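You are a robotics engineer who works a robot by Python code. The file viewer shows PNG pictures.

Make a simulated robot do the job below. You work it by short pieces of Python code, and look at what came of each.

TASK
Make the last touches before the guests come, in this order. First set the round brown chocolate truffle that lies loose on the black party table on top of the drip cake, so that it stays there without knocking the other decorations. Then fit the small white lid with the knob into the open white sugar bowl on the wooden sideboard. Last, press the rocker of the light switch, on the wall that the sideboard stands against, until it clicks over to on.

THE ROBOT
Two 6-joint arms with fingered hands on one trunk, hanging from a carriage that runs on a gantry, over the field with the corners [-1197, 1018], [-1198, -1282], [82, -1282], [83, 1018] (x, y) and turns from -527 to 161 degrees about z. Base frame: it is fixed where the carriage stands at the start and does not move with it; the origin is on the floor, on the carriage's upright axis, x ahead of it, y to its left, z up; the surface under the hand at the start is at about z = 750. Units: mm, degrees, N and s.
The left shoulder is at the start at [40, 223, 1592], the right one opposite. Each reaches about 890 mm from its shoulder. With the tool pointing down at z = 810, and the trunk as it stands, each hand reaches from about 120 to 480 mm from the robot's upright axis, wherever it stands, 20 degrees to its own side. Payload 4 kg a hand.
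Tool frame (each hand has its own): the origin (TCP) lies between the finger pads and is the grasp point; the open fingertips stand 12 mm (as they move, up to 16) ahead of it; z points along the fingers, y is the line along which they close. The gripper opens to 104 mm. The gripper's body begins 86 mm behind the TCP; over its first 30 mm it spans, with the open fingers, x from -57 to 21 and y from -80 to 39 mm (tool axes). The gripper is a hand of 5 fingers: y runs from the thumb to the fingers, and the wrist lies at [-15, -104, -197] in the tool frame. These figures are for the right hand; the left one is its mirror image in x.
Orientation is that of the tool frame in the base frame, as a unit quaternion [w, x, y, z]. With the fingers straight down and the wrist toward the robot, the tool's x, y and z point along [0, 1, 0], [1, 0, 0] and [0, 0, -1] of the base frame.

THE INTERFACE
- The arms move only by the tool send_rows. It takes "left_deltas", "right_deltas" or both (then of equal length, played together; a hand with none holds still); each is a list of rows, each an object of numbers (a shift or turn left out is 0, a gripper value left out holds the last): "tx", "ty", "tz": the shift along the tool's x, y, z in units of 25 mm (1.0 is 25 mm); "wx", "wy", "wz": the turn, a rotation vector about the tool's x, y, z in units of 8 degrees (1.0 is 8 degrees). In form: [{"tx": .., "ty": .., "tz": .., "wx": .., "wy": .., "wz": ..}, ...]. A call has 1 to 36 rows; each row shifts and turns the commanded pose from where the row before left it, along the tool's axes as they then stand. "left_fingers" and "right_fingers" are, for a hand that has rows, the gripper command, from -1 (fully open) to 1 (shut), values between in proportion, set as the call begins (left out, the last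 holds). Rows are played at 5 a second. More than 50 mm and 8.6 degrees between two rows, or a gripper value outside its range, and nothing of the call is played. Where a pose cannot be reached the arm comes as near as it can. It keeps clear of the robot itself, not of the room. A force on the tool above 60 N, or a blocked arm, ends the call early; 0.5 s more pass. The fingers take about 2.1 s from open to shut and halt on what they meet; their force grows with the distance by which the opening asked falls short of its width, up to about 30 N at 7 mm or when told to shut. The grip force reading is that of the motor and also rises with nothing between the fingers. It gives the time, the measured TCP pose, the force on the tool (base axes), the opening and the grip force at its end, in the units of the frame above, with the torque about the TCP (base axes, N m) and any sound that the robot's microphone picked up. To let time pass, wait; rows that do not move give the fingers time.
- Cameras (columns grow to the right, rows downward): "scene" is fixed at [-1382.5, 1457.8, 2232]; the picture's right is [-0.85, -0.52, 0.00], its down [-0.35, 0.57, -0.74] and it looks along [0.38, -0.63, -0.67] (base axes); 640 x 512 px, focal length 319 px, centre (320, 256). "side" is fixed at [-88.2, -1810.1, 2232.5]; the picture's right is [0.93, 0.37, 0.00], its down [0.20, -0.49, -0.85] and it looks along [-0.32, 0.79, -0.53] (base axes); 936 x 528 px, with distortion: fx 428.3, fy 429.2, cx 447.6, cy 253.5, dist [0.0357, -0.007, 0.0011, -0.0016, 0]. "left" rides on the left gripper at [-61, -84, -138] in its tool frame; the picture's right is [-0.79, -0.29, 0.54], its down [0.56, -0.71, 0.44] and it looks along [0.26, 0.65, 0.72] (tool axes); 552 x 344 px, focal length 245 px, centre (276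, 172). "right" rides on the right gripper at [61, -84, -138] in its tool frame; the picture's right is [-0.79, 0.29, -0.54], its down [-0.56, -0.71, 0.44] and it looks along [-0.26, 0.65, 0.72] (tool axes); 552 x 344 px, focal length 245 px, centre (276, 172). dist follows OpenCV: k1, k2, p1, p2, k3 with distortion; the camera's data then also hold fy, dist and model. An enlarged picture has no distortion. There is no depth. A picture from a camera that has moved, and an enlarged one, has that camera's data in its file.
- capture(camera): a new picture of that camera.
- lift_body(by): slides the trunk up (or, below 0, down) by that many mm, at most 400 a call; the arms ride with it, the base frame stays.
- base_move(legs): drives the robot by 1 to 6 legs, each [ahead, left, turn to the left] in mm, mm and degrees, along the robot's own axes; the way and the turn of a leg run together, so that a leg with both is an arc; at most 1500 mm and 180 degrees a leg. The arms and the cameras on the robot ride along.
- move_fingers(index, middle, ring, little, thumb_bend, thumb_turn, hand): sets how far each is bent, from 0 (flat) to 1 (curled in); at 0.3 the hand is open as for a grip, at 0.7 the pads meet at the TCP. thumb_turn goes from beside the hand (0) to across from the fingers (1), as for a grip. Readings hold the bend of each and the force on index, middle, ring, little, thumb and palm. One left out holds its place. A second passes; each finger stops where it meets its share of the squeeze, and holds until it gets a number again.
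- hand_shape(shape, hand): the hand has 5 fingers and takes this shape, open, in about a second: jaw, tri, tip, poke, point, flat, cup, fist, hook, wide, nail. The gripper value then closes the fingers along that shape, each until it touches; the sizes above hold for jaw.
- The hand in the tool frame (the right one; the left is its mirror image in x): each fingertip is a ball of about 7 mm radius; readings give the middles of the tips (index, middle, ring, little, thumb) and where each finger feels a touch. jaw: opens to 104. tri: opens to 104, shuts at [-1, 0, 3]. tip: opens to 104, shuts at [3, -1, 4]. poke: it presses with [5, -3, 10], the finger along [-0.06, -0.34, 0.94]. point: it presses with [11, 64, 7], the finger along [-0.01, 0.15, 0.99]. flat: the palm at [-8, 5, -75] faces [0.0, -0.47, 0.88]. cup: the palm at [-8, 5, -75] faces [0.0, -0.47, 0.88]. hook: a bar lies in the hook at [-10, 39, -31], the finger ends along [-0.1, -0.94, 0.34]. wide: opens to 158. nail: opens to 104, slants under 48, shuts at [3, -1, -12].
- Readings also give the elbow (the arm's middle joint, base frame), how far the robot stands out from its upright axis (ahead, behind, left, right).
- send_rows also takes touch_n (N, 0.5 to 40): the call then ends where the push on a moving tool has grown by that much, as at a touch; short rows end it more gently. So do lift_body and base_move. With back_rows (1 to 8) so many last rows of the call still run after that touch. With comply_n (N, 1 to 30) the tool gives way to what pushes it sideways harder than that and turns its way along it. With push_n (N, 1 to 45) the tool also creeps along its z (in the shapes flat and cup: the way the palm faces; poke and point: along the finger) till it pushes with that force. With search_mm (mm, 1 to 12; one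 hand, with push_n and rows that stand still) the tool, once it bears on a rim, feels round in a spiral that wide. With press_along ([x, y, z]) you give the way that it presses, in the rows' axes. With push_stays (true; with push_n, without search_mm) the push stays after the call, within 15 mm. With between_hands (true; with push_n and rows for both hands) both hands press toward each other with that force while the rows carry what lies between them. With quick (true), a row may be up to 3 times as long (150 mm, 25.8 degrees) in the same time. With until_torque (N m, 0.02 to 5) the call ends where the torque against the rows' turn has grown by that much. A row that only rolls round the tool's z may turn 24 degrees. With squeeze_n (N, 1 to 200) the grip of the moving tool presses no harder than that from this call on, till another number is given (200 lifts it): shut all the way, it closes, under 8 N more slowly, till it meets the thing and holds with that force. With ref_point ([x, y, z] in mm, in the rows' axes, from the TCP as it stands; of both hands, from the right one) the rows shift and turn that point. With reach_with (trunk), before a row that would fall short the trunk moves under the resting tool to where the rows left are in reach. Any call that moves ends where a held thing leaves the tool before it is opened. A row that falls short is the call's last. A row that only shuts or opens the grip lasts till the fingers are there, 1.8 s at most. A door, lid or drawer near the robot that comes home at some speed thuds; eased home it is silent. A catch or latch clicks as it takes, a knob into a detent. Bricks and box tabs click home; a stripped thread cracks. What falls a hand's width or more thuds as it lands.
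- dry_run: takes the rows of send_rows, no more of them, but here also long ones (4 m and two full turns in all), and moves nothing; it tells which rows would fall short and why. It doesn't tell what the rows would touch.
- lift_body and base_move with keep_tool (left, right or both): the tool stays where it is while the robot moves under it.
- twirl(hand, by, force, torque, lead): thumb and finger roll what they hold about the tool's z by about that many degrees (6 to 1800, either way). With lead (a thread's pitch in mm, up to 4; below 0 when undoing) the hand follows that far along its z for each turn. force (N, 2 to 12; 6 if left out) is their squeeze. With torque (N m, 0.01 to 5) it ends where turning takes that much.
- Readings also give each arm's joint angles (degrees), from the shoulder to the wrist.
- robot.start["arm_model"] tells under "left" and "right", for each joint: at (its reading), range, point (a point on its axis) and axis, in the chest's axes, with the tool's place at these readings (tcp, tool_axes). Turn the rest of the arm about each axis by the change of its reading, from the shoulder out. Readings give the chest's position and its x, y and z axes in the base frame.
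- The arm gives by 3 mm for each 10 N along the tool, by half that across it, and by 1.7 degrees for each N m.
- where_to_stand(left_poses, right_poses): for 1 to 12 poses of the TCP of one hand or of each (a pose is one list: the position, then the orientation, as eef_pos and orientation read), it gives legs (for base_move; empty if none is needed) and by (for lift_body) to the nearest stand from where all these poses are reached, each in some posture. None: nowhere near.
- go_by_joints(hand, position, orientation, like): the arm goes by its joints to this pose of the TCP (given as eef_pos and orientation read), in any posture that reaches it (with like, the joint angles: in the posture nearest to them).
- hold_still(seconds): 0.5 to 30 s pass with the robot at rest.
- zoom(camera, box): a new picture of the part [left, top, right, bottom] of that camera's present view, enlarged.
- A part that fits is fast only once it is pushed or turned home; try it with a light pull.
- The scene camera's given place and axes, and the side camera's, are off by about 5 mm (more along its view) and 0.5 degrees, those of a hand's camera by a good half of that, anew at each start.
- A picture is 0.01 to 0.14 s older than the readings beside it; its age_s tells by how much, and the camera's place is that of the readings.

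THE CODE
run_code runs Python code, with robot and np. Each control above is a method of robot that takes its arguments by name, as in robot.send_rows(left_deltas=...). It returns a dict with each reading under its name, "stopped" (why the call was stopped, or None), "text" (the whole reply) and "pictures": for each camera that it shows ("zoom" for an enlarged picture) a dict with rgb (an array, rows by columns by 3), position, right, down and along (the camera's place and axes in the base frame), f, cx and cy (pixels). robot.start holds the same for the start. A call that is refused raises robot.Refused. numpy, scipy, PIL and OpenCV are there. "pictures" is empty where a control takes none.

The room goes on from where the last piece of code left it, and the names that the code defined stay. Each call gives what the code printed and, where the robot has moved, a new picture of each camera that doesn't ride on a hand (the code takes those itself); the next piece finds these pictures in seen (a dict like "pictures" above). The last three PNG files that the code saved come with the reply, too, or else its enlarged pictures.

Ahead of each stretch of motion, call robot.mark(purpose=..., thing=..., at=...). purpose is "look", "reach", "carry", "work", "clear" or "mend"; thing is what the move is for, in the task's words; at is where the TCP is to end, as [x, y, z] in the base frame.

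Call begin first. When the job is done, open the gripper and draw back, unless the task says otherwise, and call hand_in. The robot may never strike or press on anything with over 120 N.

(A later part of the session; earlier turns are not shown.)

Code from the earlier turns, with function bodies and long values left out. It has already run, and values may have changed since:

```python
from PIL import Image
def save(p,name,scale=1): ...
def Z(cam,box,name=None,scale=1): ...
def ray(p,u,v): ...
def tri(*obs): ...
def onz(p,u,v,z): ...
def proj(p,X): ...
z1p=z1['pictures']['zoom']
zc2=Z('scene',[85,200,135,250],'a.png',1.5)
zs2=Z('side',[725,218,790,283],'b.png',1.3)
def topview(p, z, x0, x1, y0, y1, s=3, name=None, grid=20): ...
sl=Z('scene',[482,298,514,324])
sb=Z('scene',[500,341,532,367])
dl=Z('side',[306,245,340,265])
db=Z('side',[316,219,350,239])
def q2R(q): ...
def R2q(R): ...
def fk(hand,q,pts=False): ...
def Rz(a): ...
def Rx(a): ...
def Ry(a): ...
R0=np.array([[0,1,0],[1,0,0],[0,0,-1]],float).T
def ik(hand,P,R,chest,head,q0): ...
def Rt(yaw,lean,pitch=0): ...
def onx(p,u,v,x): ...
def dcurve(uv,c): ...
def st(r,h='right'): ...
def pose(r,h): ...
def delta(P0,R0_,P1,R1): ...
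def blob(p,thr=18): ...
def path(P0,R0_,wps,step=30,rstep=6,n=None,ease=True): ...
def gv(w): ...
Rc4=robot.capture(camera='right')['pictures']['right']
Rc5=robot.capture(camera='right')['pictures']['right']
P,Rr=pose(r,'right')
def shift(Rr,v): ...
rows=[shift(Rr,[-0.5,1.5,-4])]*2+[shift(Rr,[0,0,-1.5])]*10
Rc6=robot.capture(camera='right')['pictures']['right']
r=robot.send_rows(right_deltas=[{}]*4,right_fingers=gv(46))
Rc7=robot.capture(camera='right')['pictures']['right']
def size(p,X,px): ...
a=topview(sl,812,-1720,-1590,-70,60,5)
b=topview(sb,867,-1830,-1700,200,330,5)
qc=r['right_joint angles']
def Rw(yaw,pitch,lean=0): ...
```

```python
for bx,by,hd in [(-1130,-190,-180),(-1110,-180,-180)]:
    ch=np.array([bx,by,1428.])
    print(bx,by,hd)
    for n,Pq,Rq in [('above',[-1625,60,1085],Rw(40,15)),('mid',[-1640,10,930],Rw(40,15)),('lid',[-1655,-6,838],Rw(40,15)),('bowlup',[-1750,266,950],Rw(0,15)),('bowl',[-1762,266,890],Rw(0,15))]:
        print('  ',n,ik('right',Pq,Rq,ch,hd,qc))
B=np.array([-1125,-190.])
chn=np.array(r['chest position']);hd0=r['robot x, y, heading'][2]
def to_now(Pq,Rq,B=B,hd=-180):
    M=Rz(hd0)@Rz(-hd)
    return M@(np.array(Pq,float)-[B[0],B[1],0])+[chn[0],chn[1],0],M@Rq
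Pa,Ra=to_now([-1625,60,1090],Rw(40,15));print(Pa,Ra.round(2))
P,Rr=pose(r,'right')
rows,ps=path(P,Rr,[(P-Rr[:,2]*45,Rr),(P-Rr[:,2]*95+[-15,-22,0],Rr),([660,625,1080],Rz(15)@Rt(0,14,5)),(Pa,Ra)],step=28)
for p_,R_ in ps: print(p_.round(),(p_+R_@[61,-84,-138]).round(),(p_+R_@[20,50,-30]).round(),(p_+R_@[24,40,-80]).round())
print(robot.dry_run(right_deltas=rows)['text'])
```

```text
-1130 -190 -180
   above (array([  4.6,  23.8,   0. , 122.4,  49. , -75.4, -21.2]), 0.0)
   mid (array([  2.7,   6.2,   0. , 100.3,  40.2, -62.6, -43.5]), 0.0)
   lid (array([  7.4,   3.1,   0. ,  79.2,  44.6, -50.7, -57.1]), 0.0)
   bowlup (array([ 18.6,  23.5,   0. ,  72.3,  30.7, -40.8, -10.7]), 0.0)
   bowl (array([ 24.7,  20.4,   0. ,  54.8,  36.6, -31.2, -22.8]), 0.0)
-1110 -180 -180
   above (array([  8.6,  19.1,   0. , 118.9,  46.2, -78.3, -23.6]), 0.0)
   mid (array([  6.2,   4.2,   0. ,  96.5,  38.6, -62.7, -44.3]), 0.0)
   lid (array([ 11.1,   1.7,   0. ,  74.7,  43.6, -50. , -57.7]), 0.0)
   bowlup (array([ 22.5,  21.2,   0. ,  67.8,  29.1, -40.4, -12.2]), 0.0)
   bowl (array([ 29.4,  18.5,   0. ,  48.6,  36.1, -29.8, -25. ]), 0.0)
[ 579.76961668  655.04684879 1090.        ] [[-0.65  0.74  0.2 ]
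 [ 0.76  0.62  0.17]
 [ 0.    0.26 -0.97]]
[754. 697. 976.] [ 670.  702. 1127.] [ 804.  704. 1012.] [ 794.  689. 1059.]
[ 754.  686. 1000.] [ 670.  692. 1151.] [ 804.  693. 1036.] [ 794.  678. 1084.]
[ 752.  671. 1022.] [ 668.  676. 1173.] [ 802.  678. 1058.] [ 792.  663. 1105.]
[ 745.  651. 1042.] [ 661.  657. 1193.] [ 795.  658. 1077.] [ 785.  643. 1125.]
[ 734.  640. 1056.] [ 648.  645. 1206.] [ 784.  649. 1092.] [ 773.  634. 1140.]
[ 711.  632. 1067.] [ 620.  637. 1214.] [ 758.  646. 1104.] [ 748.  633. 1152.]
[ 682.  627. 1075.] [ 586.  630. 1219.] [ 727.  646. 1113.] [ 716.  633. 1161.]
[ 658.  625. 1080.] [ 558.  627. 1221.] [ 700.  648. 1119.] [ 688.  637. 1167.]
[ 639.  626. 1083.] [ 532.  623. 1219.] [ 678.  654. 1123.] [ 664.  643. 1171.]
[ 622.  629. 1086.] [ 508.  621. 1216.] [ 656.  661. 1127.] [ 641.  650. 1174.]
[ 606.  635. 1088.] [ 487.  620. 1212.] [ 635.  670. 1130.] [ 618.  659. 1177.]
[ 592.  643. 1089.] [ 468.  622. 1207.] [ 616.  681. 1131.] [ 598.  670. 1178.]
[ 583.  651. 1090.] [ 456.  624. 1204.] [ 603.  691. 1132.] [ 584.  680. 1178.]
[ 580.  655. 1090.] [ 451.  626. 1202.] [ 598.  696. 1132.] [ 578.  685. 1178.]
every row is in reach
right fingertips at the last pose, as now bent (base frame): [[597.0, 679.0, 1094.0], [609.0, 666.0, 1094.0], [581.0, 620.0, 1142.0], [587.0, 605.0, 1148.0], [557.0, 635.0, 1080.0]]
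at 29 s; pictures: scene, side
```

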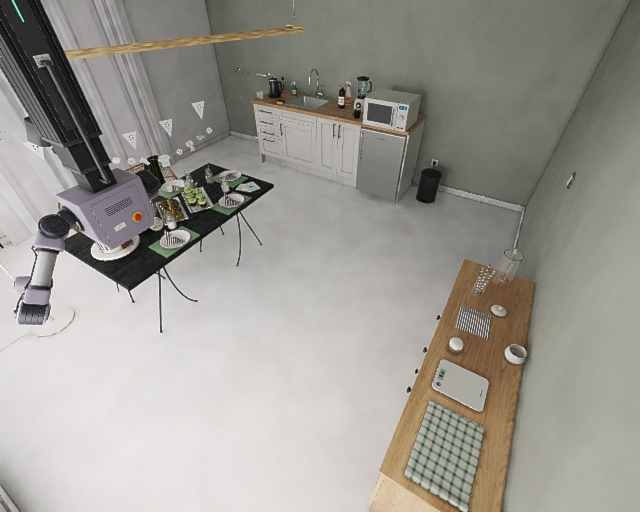

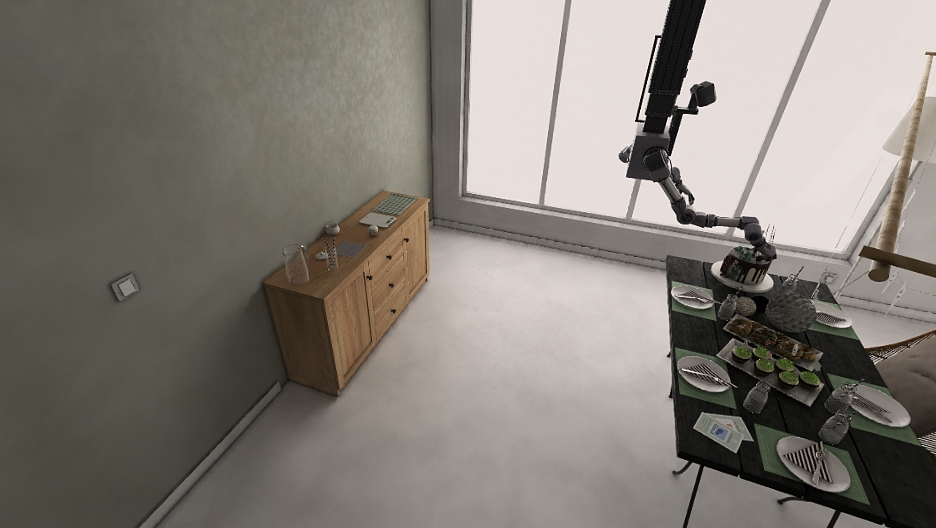

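```python
robot.mark(purpose='clear',thing='round brown chocolate truffle',at=Pa.round().tolist())
r=robot.send_rows(right_deltas=rows);st(r)
Rc8=robot.capture(camera='right')['pictures']['right'];save(Rc8,'r.png',2)
zq2=Z('side',[715,222,785,292],'b.png',1.2)
def twist(D,h0,th):
    # body-frame twist giving world displacement D with turn th (deg), start heading h0
    d=(Rz(-h0)@[D[0],D[1],0])[:2];t=np.radians(th)
    M=np.eye(2) if abs(t)<1e-6 else np.array([[np.sin(t),-(1-np.cos(t))],[1-np.cos(t),np.sin(t)]])/t
    v=np.linalg.solve(M,d);return [float(v[0]),float(v[1]),float(th)]
def simlegs(b,h,legs,pts):
    out=[]
    for a,l,t in legs:
        n=100
        for i in range(n):
            b=b+(Rz(h+t/n/2)@[a/n,l/n,0])[:2];h+=t/n
            if i%20==19: print(b.round(),round(h),[(b+(Rz(h)@[p[0],p[1],0])[:2]).round().tolist() for p in pts])
    return b,h
b0=np.array(r['robot x, y, heading'][:2]);h0=r['robot x, y, heading'][2]
W1=np.array([-420,330.]);W2=np.array([-900,-160.])
legs=[twist(W1-b0,h0,-90),twist(W2-W1,h0-90,-90-h0),twist(B-W2,-180,0)]
print(legs)
simlegs(b0,h0,legs,[(380,391),(530,-220)])
```

```text
stopped None
clock 32.0
right_eef_pos [580.0, 654.2, 1089.7]
right_orientation [0.057, 0.415, 0.901, 0.117]
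right_ft_force [-0.1, 0.1, 0.7]
right_ft_torque [0.01, 0.02, -0.01]
right_width 46.3
right_gripper_force 0.0
right_shape tri
right_bend [0.52, 0.52, 0.95, 0.96, 0.53, 1.0]
right_finger forces [0.0, 0.0, 0.0, 0.1, 0.1, 0.0]
right_fingertips [[8.0, 29.8, 3.9], [-9.9, 29.5, 4.1], [-25.5, -6.7, -54.5], [-41.6, -10.2, -62.1], [-0.1, -31.9, 3.3]]
right_joint angles [6.1, 23.7, 0.0, 121.8, 49.3, -76.5, -21.5]
robot x, y, heading [78.9, 901.9, 0.2]
chest position [79.0, 903.3, 1427.4]
+ right joints allow a turn about the tool's z of [70.0, -70.0]
[[54.3980635929775, -841.1993629180394, -90.0], [762.2126128093773, 6.52743121881684, -90.2], [225.0, 29.99999999999997, 0.0]]
[ 64. 735.] -18 [[545.0, 991.0], [501.0, 363.0]]
[ -2. 580.] -36 [[535.0, 675.0], [299.0, 92.0]]
[-112.  454.] -54 [[428.0, 378.0], [23.0, -104.0]]
[-256.  367.] -72 [[234.0, 129.0], [-300.0, -205.0]]
[-420.  330.] -90 [[-28.0, -49.0], [-638.0, -201.0]]
[-442.  180.] -108 [[-186.0, -302.0], [-814.0, -257.0]]
[-509.   44.] -126 [[-415.0, -493.0], [-998.0, -257.0]]
[-616.  -65.] -144 [[-693.0, -604.0], [-1174.0, -199.0]]
[-750. -135.] -162 [[-991.0, -624.0], [-1322.0, -90.0]]
[-900. -160.] -180 [[-1280.0, -551.0], [-1430.0, 60.0]]
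[-945. -166.] -180 [[-1325.0, -557.0], [-1475.0, 54.0]]
[-990. -172.] -180 [[-1370.0, -563.0], [-1520.0, 48.0]]
[-1035.  -178.] -180 [[-1415.0, -569.0], [-1565.0, 42.0]]
[-1080.  -184.] -180 [[-1460.0, -575.0], [-1610.0, 36.0]]
[-1125.  -190.] -180 [[-1505.0, -581.0], [-1655.0, 30.0]]
at 32 s; pictures: scene, side, r.png, b.png
```

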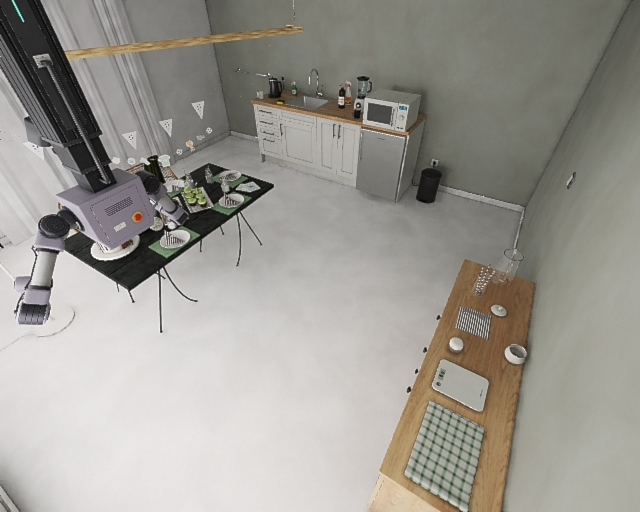

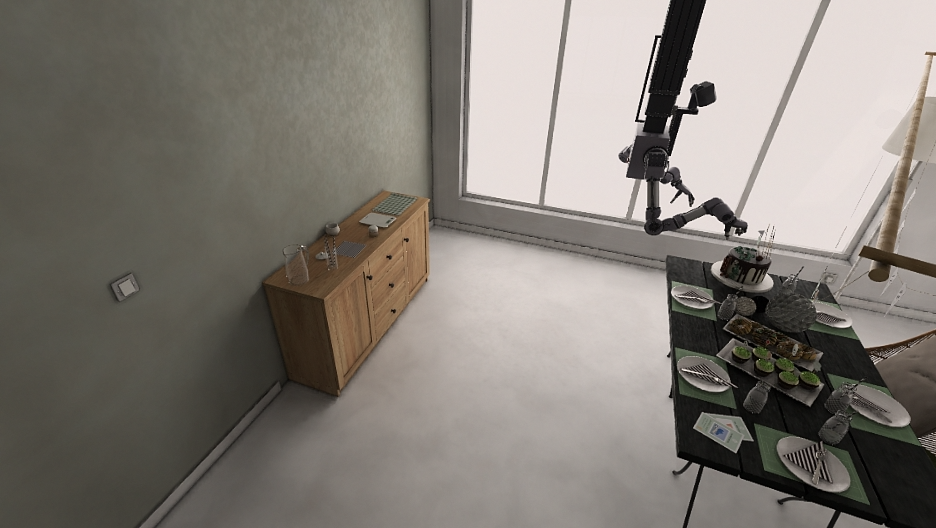

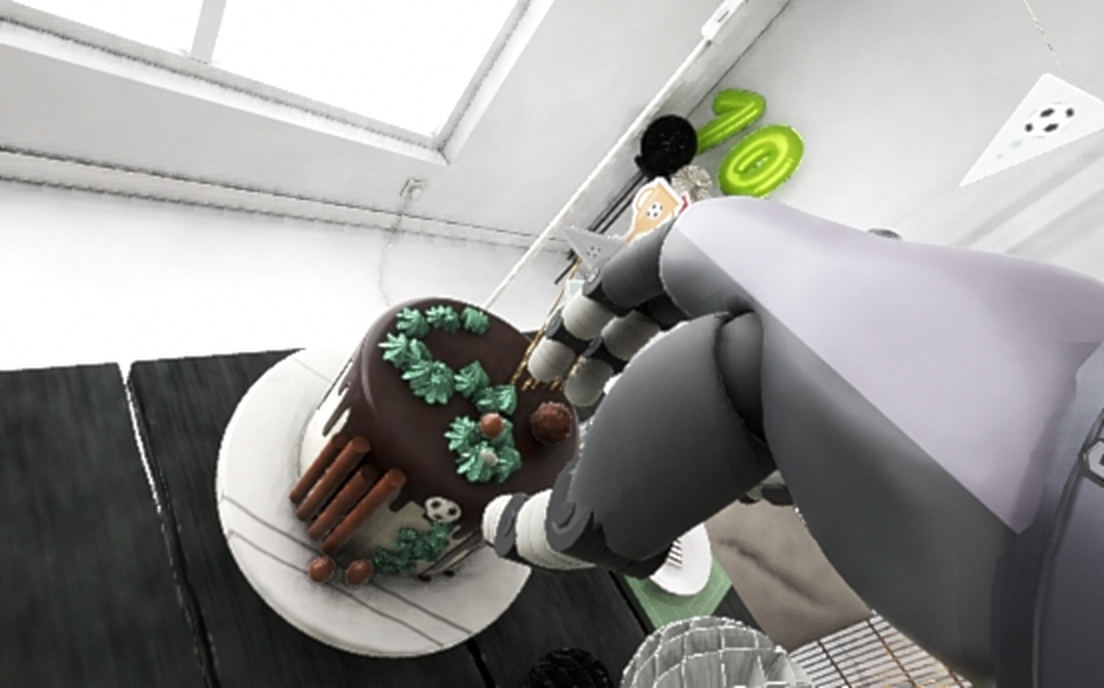

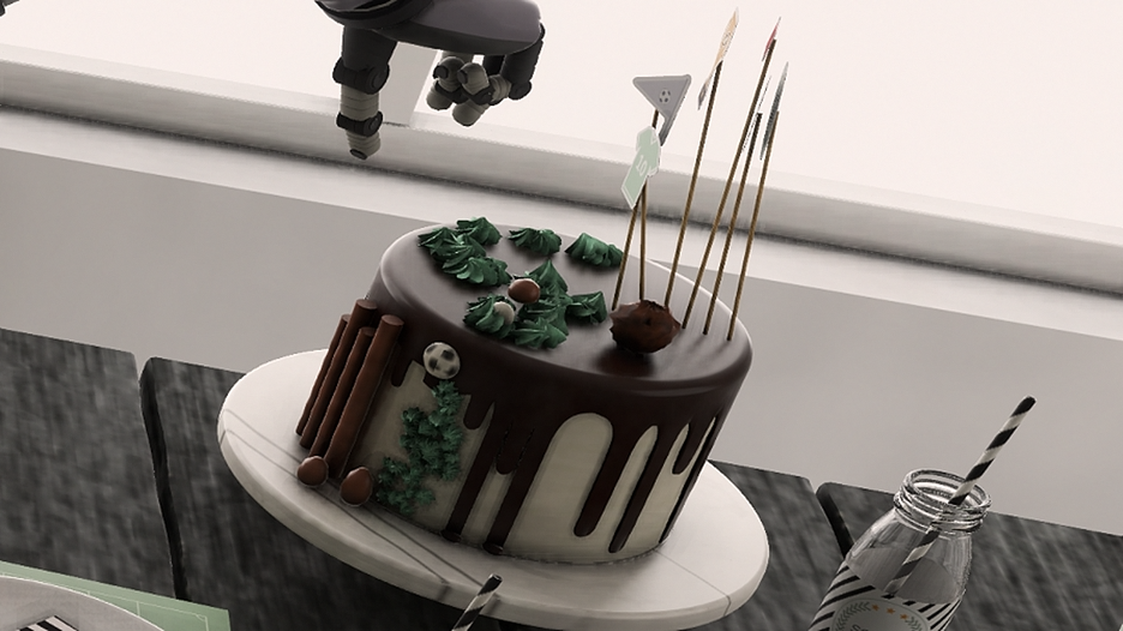

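```python
now=Z('side',[725,218,790,283])
A=zs2['rgb'].astype(np.uint8)[:400,380:740];Bq=now['rgb'].astype(np.uint8)[:400,380:740]
Image.fromarray(np.hstack([A,Bq])).resize((1440,800),Image.LANCZOS).save('a.png')
nowc=Z('scene',[85,200,135,250])
Image.fromarray(np.hstack([zc2['rgb'].astype(np.uint8),nowc['rgb'].astype(np.uint8)])).save('b.png')
Image.fromarray(np.hstack([p['rgb'].astype(np.uint8)[:240,150:330] for p in (Rc4,Rc5,Rc6,Rc7)])).resize((1440,480),Image.LANCZOS).save('c.png')
```

```text
at 32 s; pictures: a.png, b.png, c.png
```

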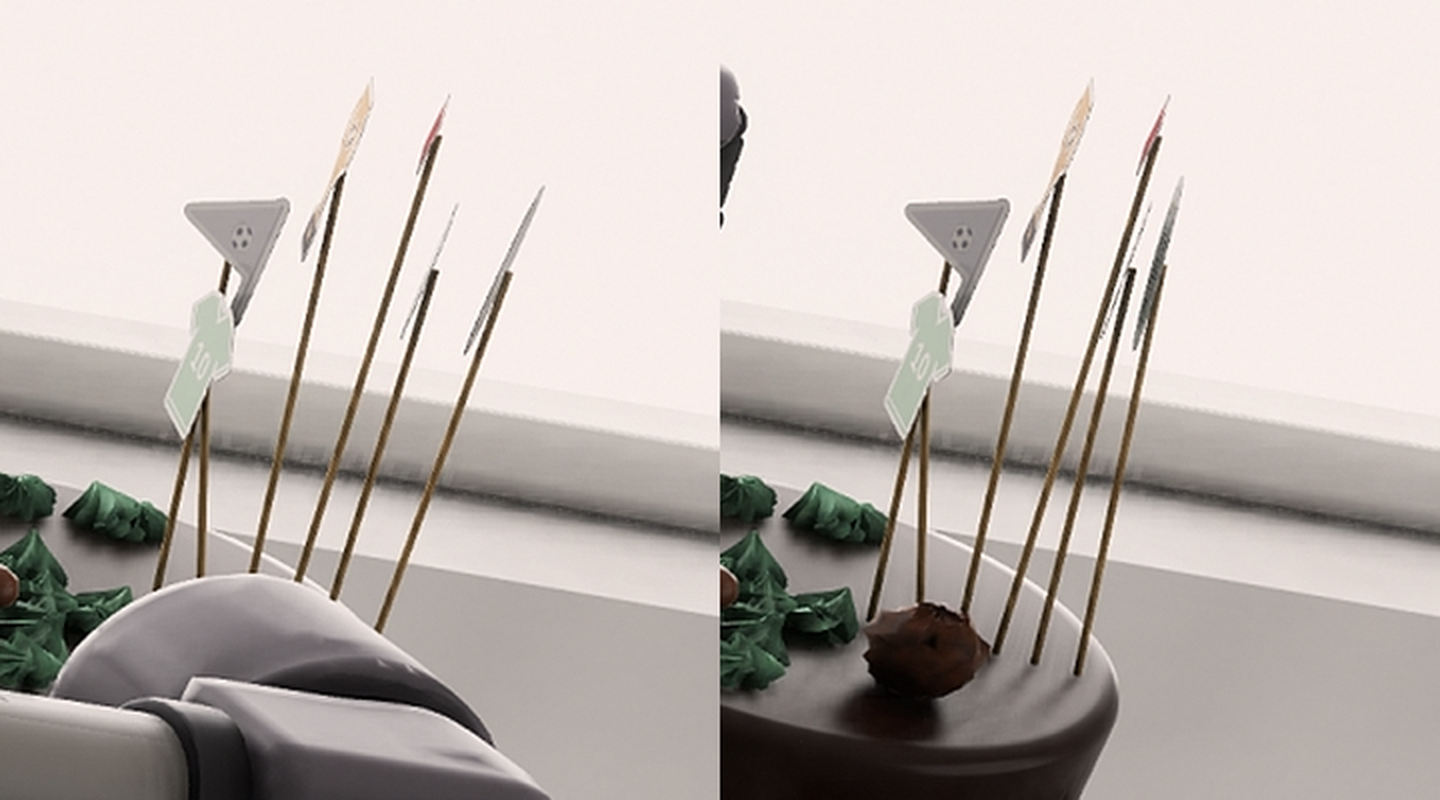

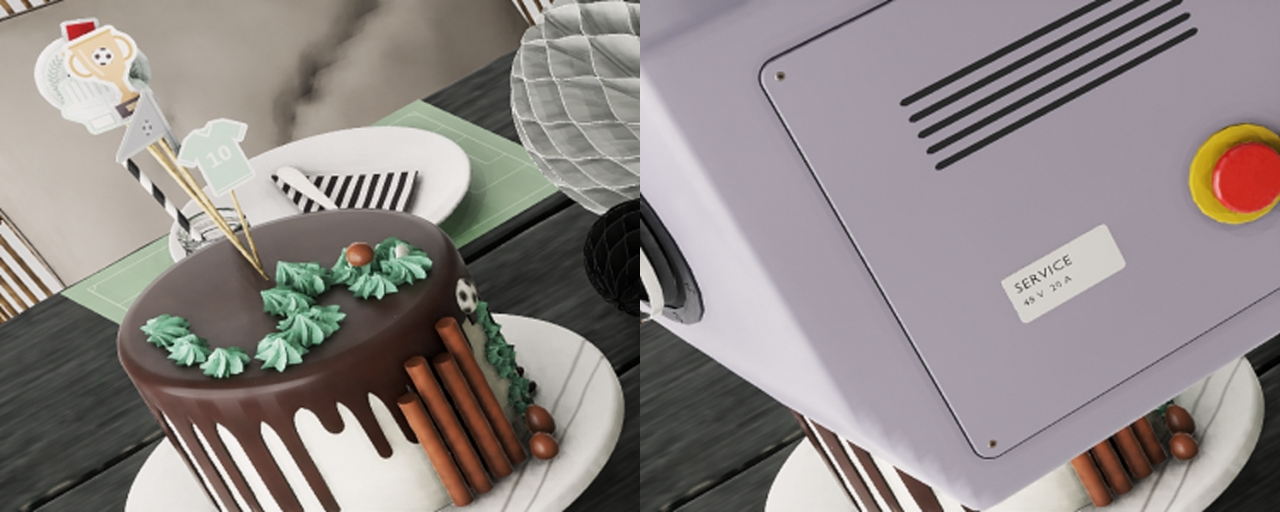

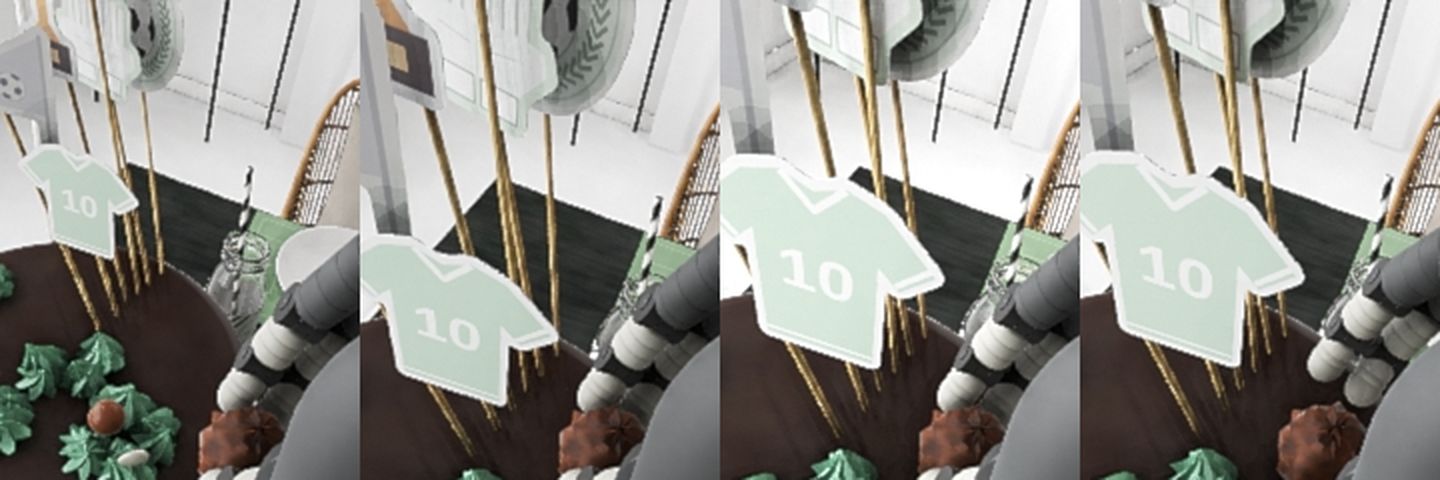

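```python
W1=np.array([-430,600.]);W2=np.array([-900,-160.])
legs=[twist(W1-b0,h0,-60),twist(W2-W1,h0-60,-120-h0),twist(B-W2,-180,0)]
print(legs)
simlegs(b0,h0,legs,[(380,391),(530,-220)])
robot.mark(purpose='reach',thing='small white lid with the knob',at=[-1655,-6,838])
r=robot.base_move(legs=legs);print(r['text'])
Rd=robot.capture(camera='right')['pictures']['right'];save(Rd,'r.png',2)
Ld=robot.capture(camera='left')['pictures']['left'];save(Ld,'l.png',2)
```

```text
[[-305.3307620872719, -539.1899126058016, -60.0], [1080.6859760101504, -34.59478355422615, -120.2], [225.0, 29.99999999999997, 0.0]]
[  7. 801.] -12 [[459.0, 1106.0], [481.0, 477.0]]
[-84. 717.] -24 [[422.0, 922.0], [313.0, 302.0]]
[-190.  654.] -36 [[347.0, 749.0], [111.0, 166.0]]
[-307.  614.] -48 [[238.0, 596.0], [-114.0, 74.0]]
[-430.  600.] -60 [[99.0, 468.0], [-354.0, 31.0]]
[-370.  394.] -84 [[60.0, 58.0], [-531.0, -157.0]]
[-398.  181.] -108 [[-143.0, -300.0], [-770.0, -256.0]]
[-511.   -1.] -132 [[-474.0, -545.0], [-1029.0, -249.0]]
[-689. -122.] -156 [[-876.0, -634.0], [-1262.0, -137.0]]
[-900. -160.] -180 [[-1280.0, -551.0], [-1430.0, 60.0]]
[-945. -166.] -180 [[-1325.0, -557.0], [-1475.0, 54.0]]
[-990. -172.] -180 [[-1370.0, -563.0], [-1520.0, 48.0]]
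[-1035.  -178.] -180 [[-1415.0, -569.0], [-1565.0, 42.0]]
[-1080.  -184.] -180 [[-1460.0, -575.0], [-1610.0, 36.0]]
[-1125.  -190.] -180 [[-1505.0, -581.0], [-1655.0, 30.0]]
clock: 42.1
left_eef_pos: [-1337.4, -671.3, 966.6]
left_orientation: [0.0, 0.783, -0.622, 0.0]
left_ft_force: [0.0, -0.6, -0.9]
left_ft_torque: [0.03, -0.05, 0.02]
left_width: 103.8
left_gripper_force: 0.1
left_shape: jaw
left_bend: [0.3, 0.3, 0.3, 0.3, 0.3, 0.98]
left_finger forces: [0.0, 0.0, 0.0, 0.0, 0.1, 0.0]
left_fingertips: [[-10.7, 57.8, 3.1], [9.4, 58.9, 4.1], [31.2, 59.1, -0.2], [55.0, 54.4, -17.6], [-0.3, -59.0, 2.7]]
left_joint angles: [-41.2, 46.9, 0.0, 127.0, 12.1, -45.8, 37.8]
left_elbow: [-919.4, -663.1, 1231.6]
right_eef_pos: [-1662.9, -90.4, 1090.2]
right_orientation: [0.122, 0.941, -0.311, -0.043]
right_ft_force: [-0.2, 0.1, 0.5]
right_ft_torque: [0.01, 0.01, 0.0]
right_width: 46.3
right_gripper_force: 0.0
right_shape: tri
right_bend: [0.52, 0.52, 0.95, 0.96, 0.54, 1.0]
right_finger forces: [0.0, 0.0, 0.0, 0.0, 0.0, 0.0]
right_fingertips: [[8.0, 29.8, 3.9], [-9.9, 29.5, 4.1], [-25.5, -6.7, -54.5], [-41.6, -10.2, -62.1], [-0.1, -31.9, 3.3]]
right_joint angles: [6.1, 23.7, 0.0, 121.7, 49.3, -76.5, -21.4]
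right_elbow: [-1303.1, 108.8, 1120.1]
trunk travel left (down, up): [-601.0, 199.0]
robot x, y, heading: [-1120.0, -221.8, -166.9]
stands out: [555.0, 166.0, 555.0, 430.0]
chest position: [-1117.9, -220.1, 1427.0]
chest axes: [[-0.9738, -0.2273, 0.0001], [0.2273, -0.9738, 0.0], [0.0001, 0.0, 1.0]]
cut short: leg 1, 2
at 42 s; pictures: scene, side, r.png, l.png
```

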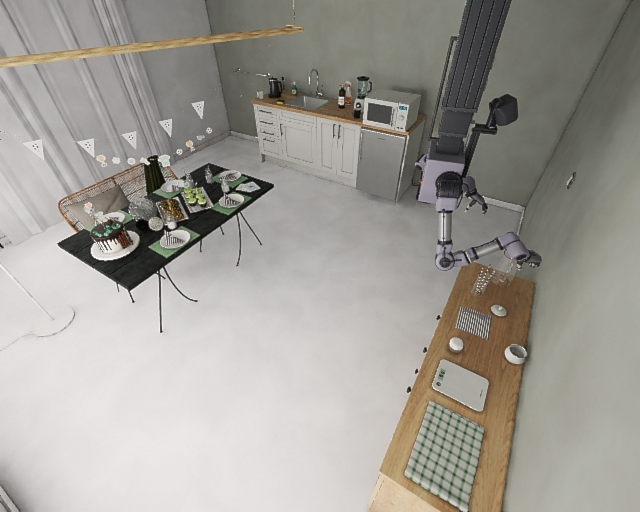

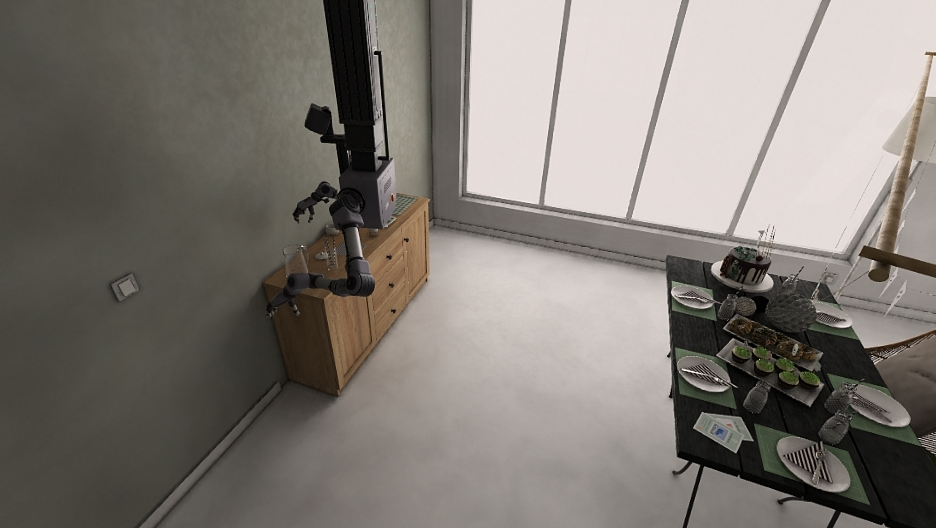

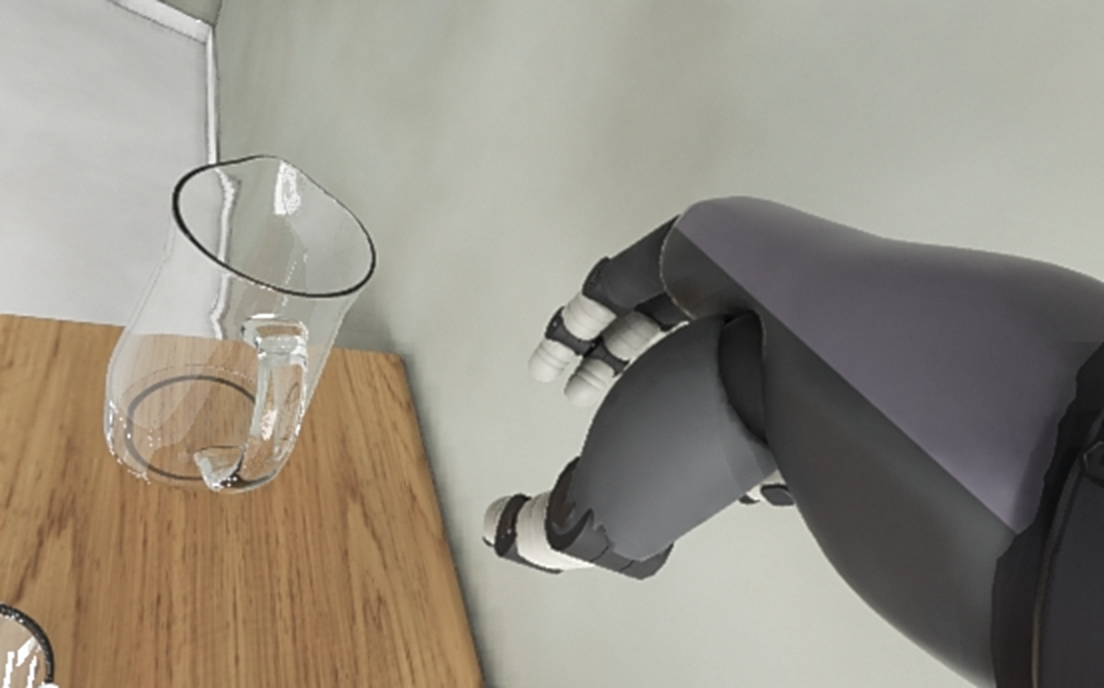

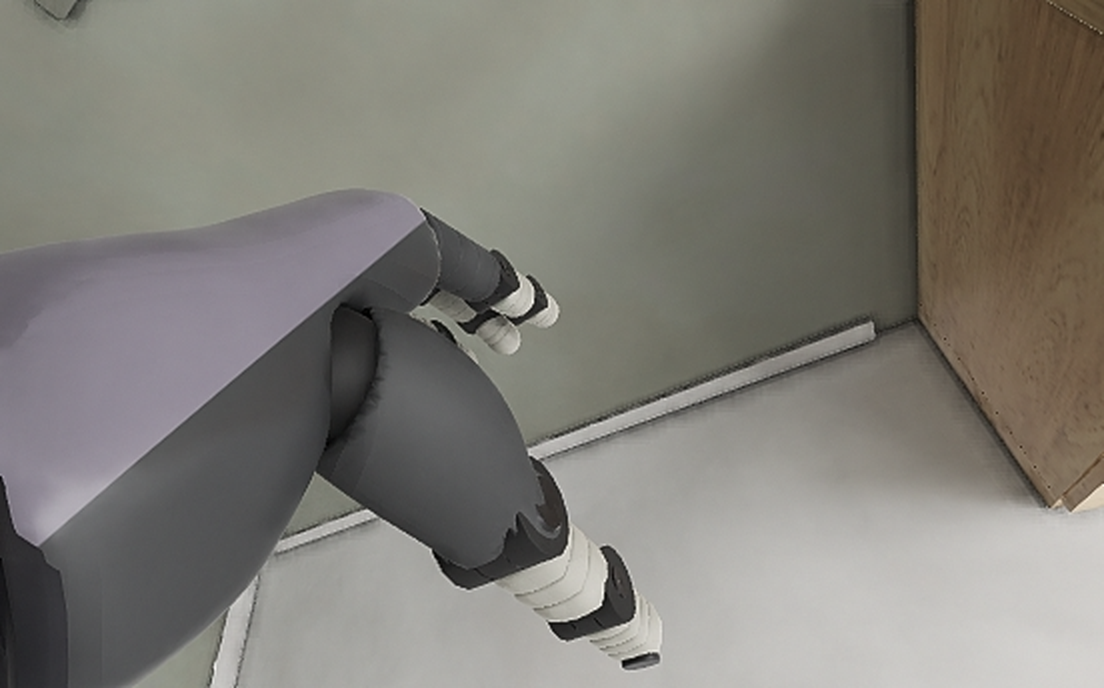

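```python
z2=Z('scene',[50,150,280,310]);
Image.fromarray(np.hstack([z1p['rgb'].astype(np.uint8),z2['rgb'].astype(np.uint8)])).save('a.png')
nowc=Z('scene',[85,200,135,250])
Image.fromarray(np.hstack([zc2['rgb'].astype(np.uint8),nowc['rgb'].astype(np.uint8)])).save('b.png')
qc=r['right_joint angles'];ch=np.array(r['chest position']);hd=r['robot x, y, heading'][2]
for n,Pq,Rq in [('above',[-1625,60,1085],Rw(40,15)),('mid',[-1640,10,930],Rw(40,15)),('lid',[-1655,-6,838],Rw(40,15)),('bowlup',[-1750,266,950],Rw(0,15)),('bowl',[-1762,266,890],Rw(0,15)),('bowl',[-1762,266,890],Rw(-10,15)),('bowl',[-1762,266,890],Rw(10,15))]:
    print('  ',n,ik('right',Pq,Rq,ch,hd,qc))
```

```text
above (array([-36.2,  84. ,   0. , 105.3, -53.9,   8.7, 122.4]), 6.2)
   mid (array([-11.6,  30.1,   0. , 106.2,  50.9, -44.1, -27.6]), 0.0)
   lid (array([ -3.8,  20.6,   0. ,  86.5,  56. , -40.1, -46.7]), 0.0)
   bowlup (array([  0.1,  44.3,   0. ,  76.2,  39.5, -28.4,   7. ]), 0.0)
   bowl (array([  9.4,  37.5,   0. ,  60.4,  48. , -24.2, -11.9]), 0.0)
   bowl (array([  8.5,  33.9,   0. ,  60.5,  21.6, -22.7,  16.4]), 0.0)
   bowl (array([ 12.9,  41. ,   0. ,  55.3,  72.9, -29.9, -40.5]), 0.0)
at 42 s; pictures: a.png, b.png
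```

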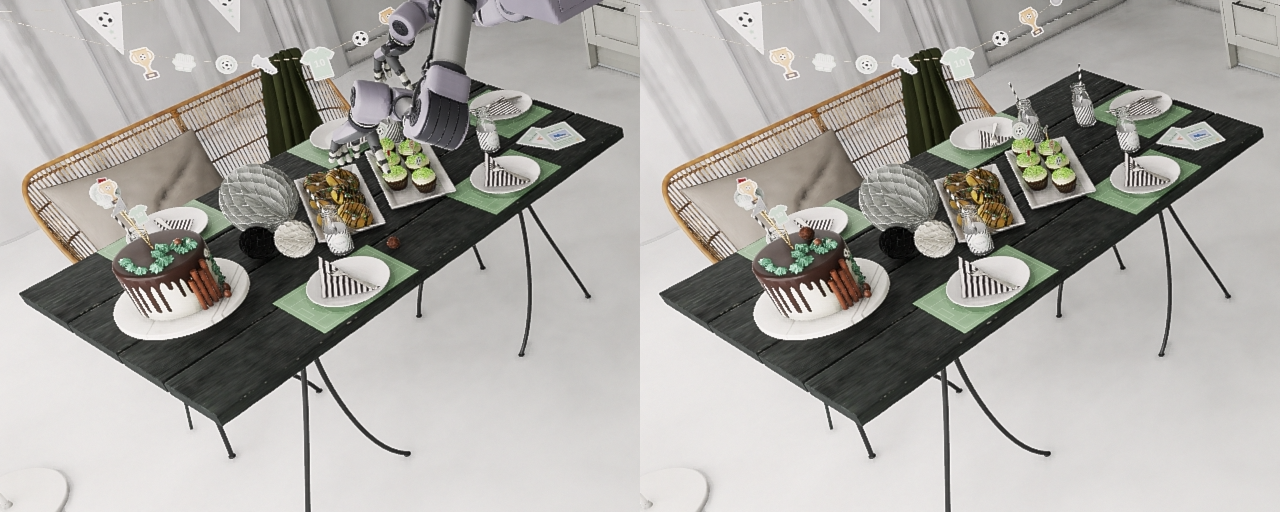

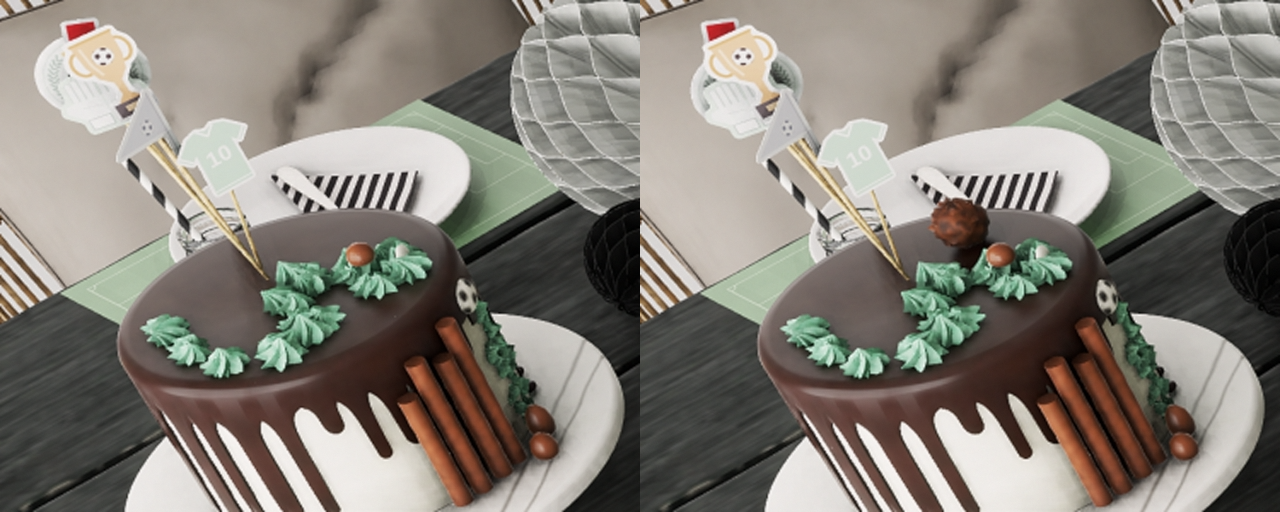

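```python
camT=dict(position=np.array([61,-84,-138.]),f=244.7,cx=276.,cy=172.)
P,Rr=pose(r,'right')
for k in ('right','down','along'): camT[k]=Rr.T@Rd[k]
print(Rr.T@(Rd['position']-P))
for n,(u,v) in dict(pip_closed=(588,298),dip_closed=(547,352),pip_open=(598,275),dip_open=(556,322),mcp=(672,228)).items():
    print(n,onx(camT,u/2,v/2,17),onx(camT,u/2,v/2,20))
Rl=Rw(40,13)
Kn=np.array([-1655,-7,834.])
Pl=Kn-Rl@np.array([-0.5,-1.5,3.5])
rows,ps=path(P,Rr,[([-1650,-5,1010],Rw(45,14)),(Pl+[8,6,62],Rl)],step=28)
obst=[np.array(o,float) for o in ([-1524,-94,1031],[-1550,-87,993],[-1493,-65,1012],[-1523,-51,952],[-1553,-81,952])]
q=np.array(qc)
for p_,R_ in ps+[(Pl,Rl)]:
    q,e=ik('right',p_,R_,ch,hd,q);T,RT,PP=fk('right',q,True);PP=[Rz(hd)@x+ch for x in PP]
    pts={'cam':p_+R_@[61,-84,-138],'hand':p_+R_@[0,-20,-90],'idx':p_+R_@[10,45,-30],'w':p_+R_@[-15,-104,-197],'fore':(PP[4]+PP[5])/2,'elb':PP[3]}
    print(p_.round(),q.round(),{k:int(min(np.linalg.norm(v-o) for o in obst)) for k,v in pts.items()},pts['fore'].round())
print(robot.dry_run(right_deltas=rows)['text'])
```

```text
[  61.3199966   -83.96730017 -136.73843834]
pip_closed [ 17.   40.1 -30.3] [ 20.   31.7 -37.6]
dip_closed [ 17.   24.8 -12.3] [ 20.   17.3 -20.8]
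pip_open [ 17.   52.  -31.5] [ 20.   42.7 -38.7]
dip_open [17.  42.9 -8.6] [ 20.   34.2 -17.4]
mcp [ 17.   39.2 -70.8] [ 20.   30.8 -75.4]
[-1661.   -78.  1084.] [  4.  26.   0. 122.  50. -74. -21.] {'cam': 180, 'hand': 181, 'idx': 178, 'w': 266, 'fore': 232, 'elb': 295} [-1484.    71.  1201.]
[-1658.   -53.  1070.] [  0.  32.   0. 121.  53. -68. -20.] {'cam': 177, 'hand': 177, 'idx': 168, 'w': 267, 'fore': 245, 'elb': 331} [-1474.    97.  1195.]
[-1655.   -32.  1054.] [ -3.  36.   0. 120.  54. -62. -19.] {'cam': 174, 'hand': 174, 'idx': 159, 'w': 267, 'fore': 256, 'elb': 360} [-1465.   118.  1190.]
[-1652.   -16.  1037.] [ -6.  38.   0. 118.  55. -57. -19.] {'cam': 170, 'hand': 172, 'idx': 150, 'w': 263, 'fore': 261, 'elb': 377} [-1458.   132.  1181.]
[-1651.    -7.  1019.] [ -8.  38.   0. 117.  54. -54. -20.] {'cam': 158, 'hand': 167, 'idx': 143, 'w': 254, 'fore': 257, 'elb': 383} [-1452.   136.  1168.]
[-1649.    -4.   999.] [ -8.  35.   0. 115.  52. -53. -21.] {'cam': 143, 'hand': 158, 'idx': 136, 'w': 240, 'fore': 246, 'elb': 377} [-1447.   132.  1153.]
[-1649.    -3.   978.] [ -9.  33.   0. 112.  51. -52. -23.] {'cam': 128, 'hand': 147, 'idx': 131, 'w': 226, 'fore': 233, 'elb': 370} [-1443.   126.  1136.]
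[-1648.    -3.   954.] [ -9.  30.   0. 109.  50. -51. -26.] {'cam': 113, 'hand': 138, 'idx': 129, 'w': 211, 'fore': 220, 'elb': 362} [-1440.   121.  1118.]
[-1647.    -2.   929.] [ -8.  27.   0. 105.  49. -49. -29.] {'cam': 101, 'hand': 131, 'idx': 125, 'w': 198, 'fore': 207, 'elb': 354} [-1438.   115.  1100.]
[-1647.    -2.   909.] [ -8.  25.   0. 102.  48. -47. -31.] {'cam': 95, 'hand': 126, 'idx': 125, 'w': 188, 'fore': 198, 'elb': 347} [-1436.   110.  1085.]
[-1647.    -2.   900.] [ -8.  24.   0. 100.  48. -46. -32.] {'cam': 93, 'hand': 123, 'idx': 126, 'w': 185, 'fore': 193, 'elb': 343} [-1436.   108.  1078.]
[-1655.    -8.   838.] [ -3.  20.   0.  87.  52. -42. -44.] {'cam': 69, 'hand': 125, 'idx': 150, 'w': 160, 'fore': 165, 'elb': 309} [-1447.    93.  1035.]
every row is in reach
right fingertips at the last pose, as now bent (base frame): [[-1664.0, -27.0, 902.0], [-1676.0, -13.0, 902.0], [-1648.0, 31.0, 951.0], [-1655.0, 46.0, 957.0], [-1623.0, 17.0, 889.0]]
at 42 s; pictures: scene, side
```

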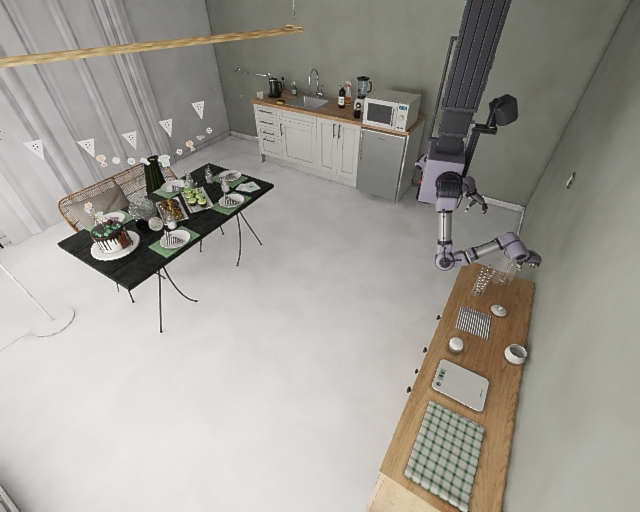

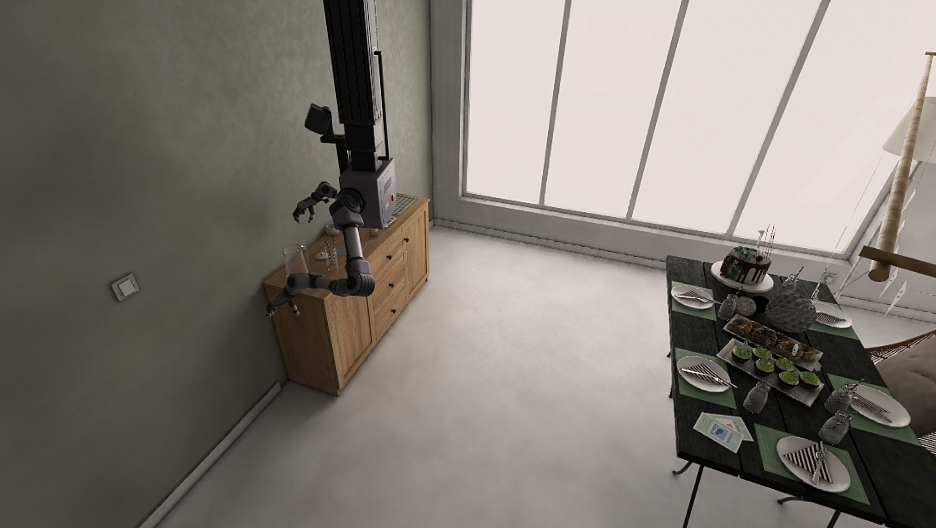

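```python
Rl=Rw(45,17)
Pl=Kn-Rl@np.array([-0.5,-1.5,4.0])
rows,ps=path(P,Rr,[([-1650,-12,1010],Rw(48,16)),(Pl+[6,6,55],Rl)],step=28)
d=robot.dry_run(right_deltas=rows);print(d['text'])
if d['text'].startswith('every'):
    r=robot.send_rows(right_deltas=rows,right_fingers=gv(42));st(r)
Re=robot.capture(camera='right')['pictures']['right'];save(Re,'r.png',2)
u,v=proj(Re,Kn+[0,0,-15]);print(u,v)
re1=Z('right',[int(u-80),int(v-50),int(u+80),int(v+50)],'a.png',2)
se1=Z('scene',[478,282,526,322],'b.png',1.5)
```

```text
every row is in reach
right fingertips at the last pose, as now bent (base frame): [[-1663.0, -28.0, 898.0], [-1676.0, -16.0, 898.0], [-1650.0, 33.0, 943.0], [-1658.0, 48.0, 949.0], [-1627.0, 19.0, 881.0]]
stopped None
clock 44.6
right_eef_pos [-1648.2, -2.0, 893.5]
right_orientation [0.139, 0.914, -0.378, -0.055]
right_ft_force [-0.3, 0.0, 0.3]
right_ft_torque [0.0, 0.03, 0.01]
right_width 43.5
right_gripper_force 0.0
right_shape tri
right_bend [0.54, 0.54, 0.95, 0.96, 0.52, 1.0]
right_finger forces [0.1, 0.0, 0.1, 0.1, 0.1, 0.1]
right_fingertips [[8.4, 26.8, 4.1], [-9.6, 28.2, 3.6], [-25.5, -6.7, -54.5], [-42.4, -9.8, -61.6], [-1.2, -29.3, 2.3]]
right_joint angles [-7.5, 27.5, 0.0, 96.8, 62.0, -43.6, -44.4]
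robot x, y, heading [-1120.5, -222.0, -166.9]
chest position [-1118.3, -220.4, 1427.0]
+ right joints allow a turn about the tool's z of [200.0, -120.0]
226.3687286662091 260.98534799956116
at 45 s; pictures: scene, side, r.png, a.png, b.png
```

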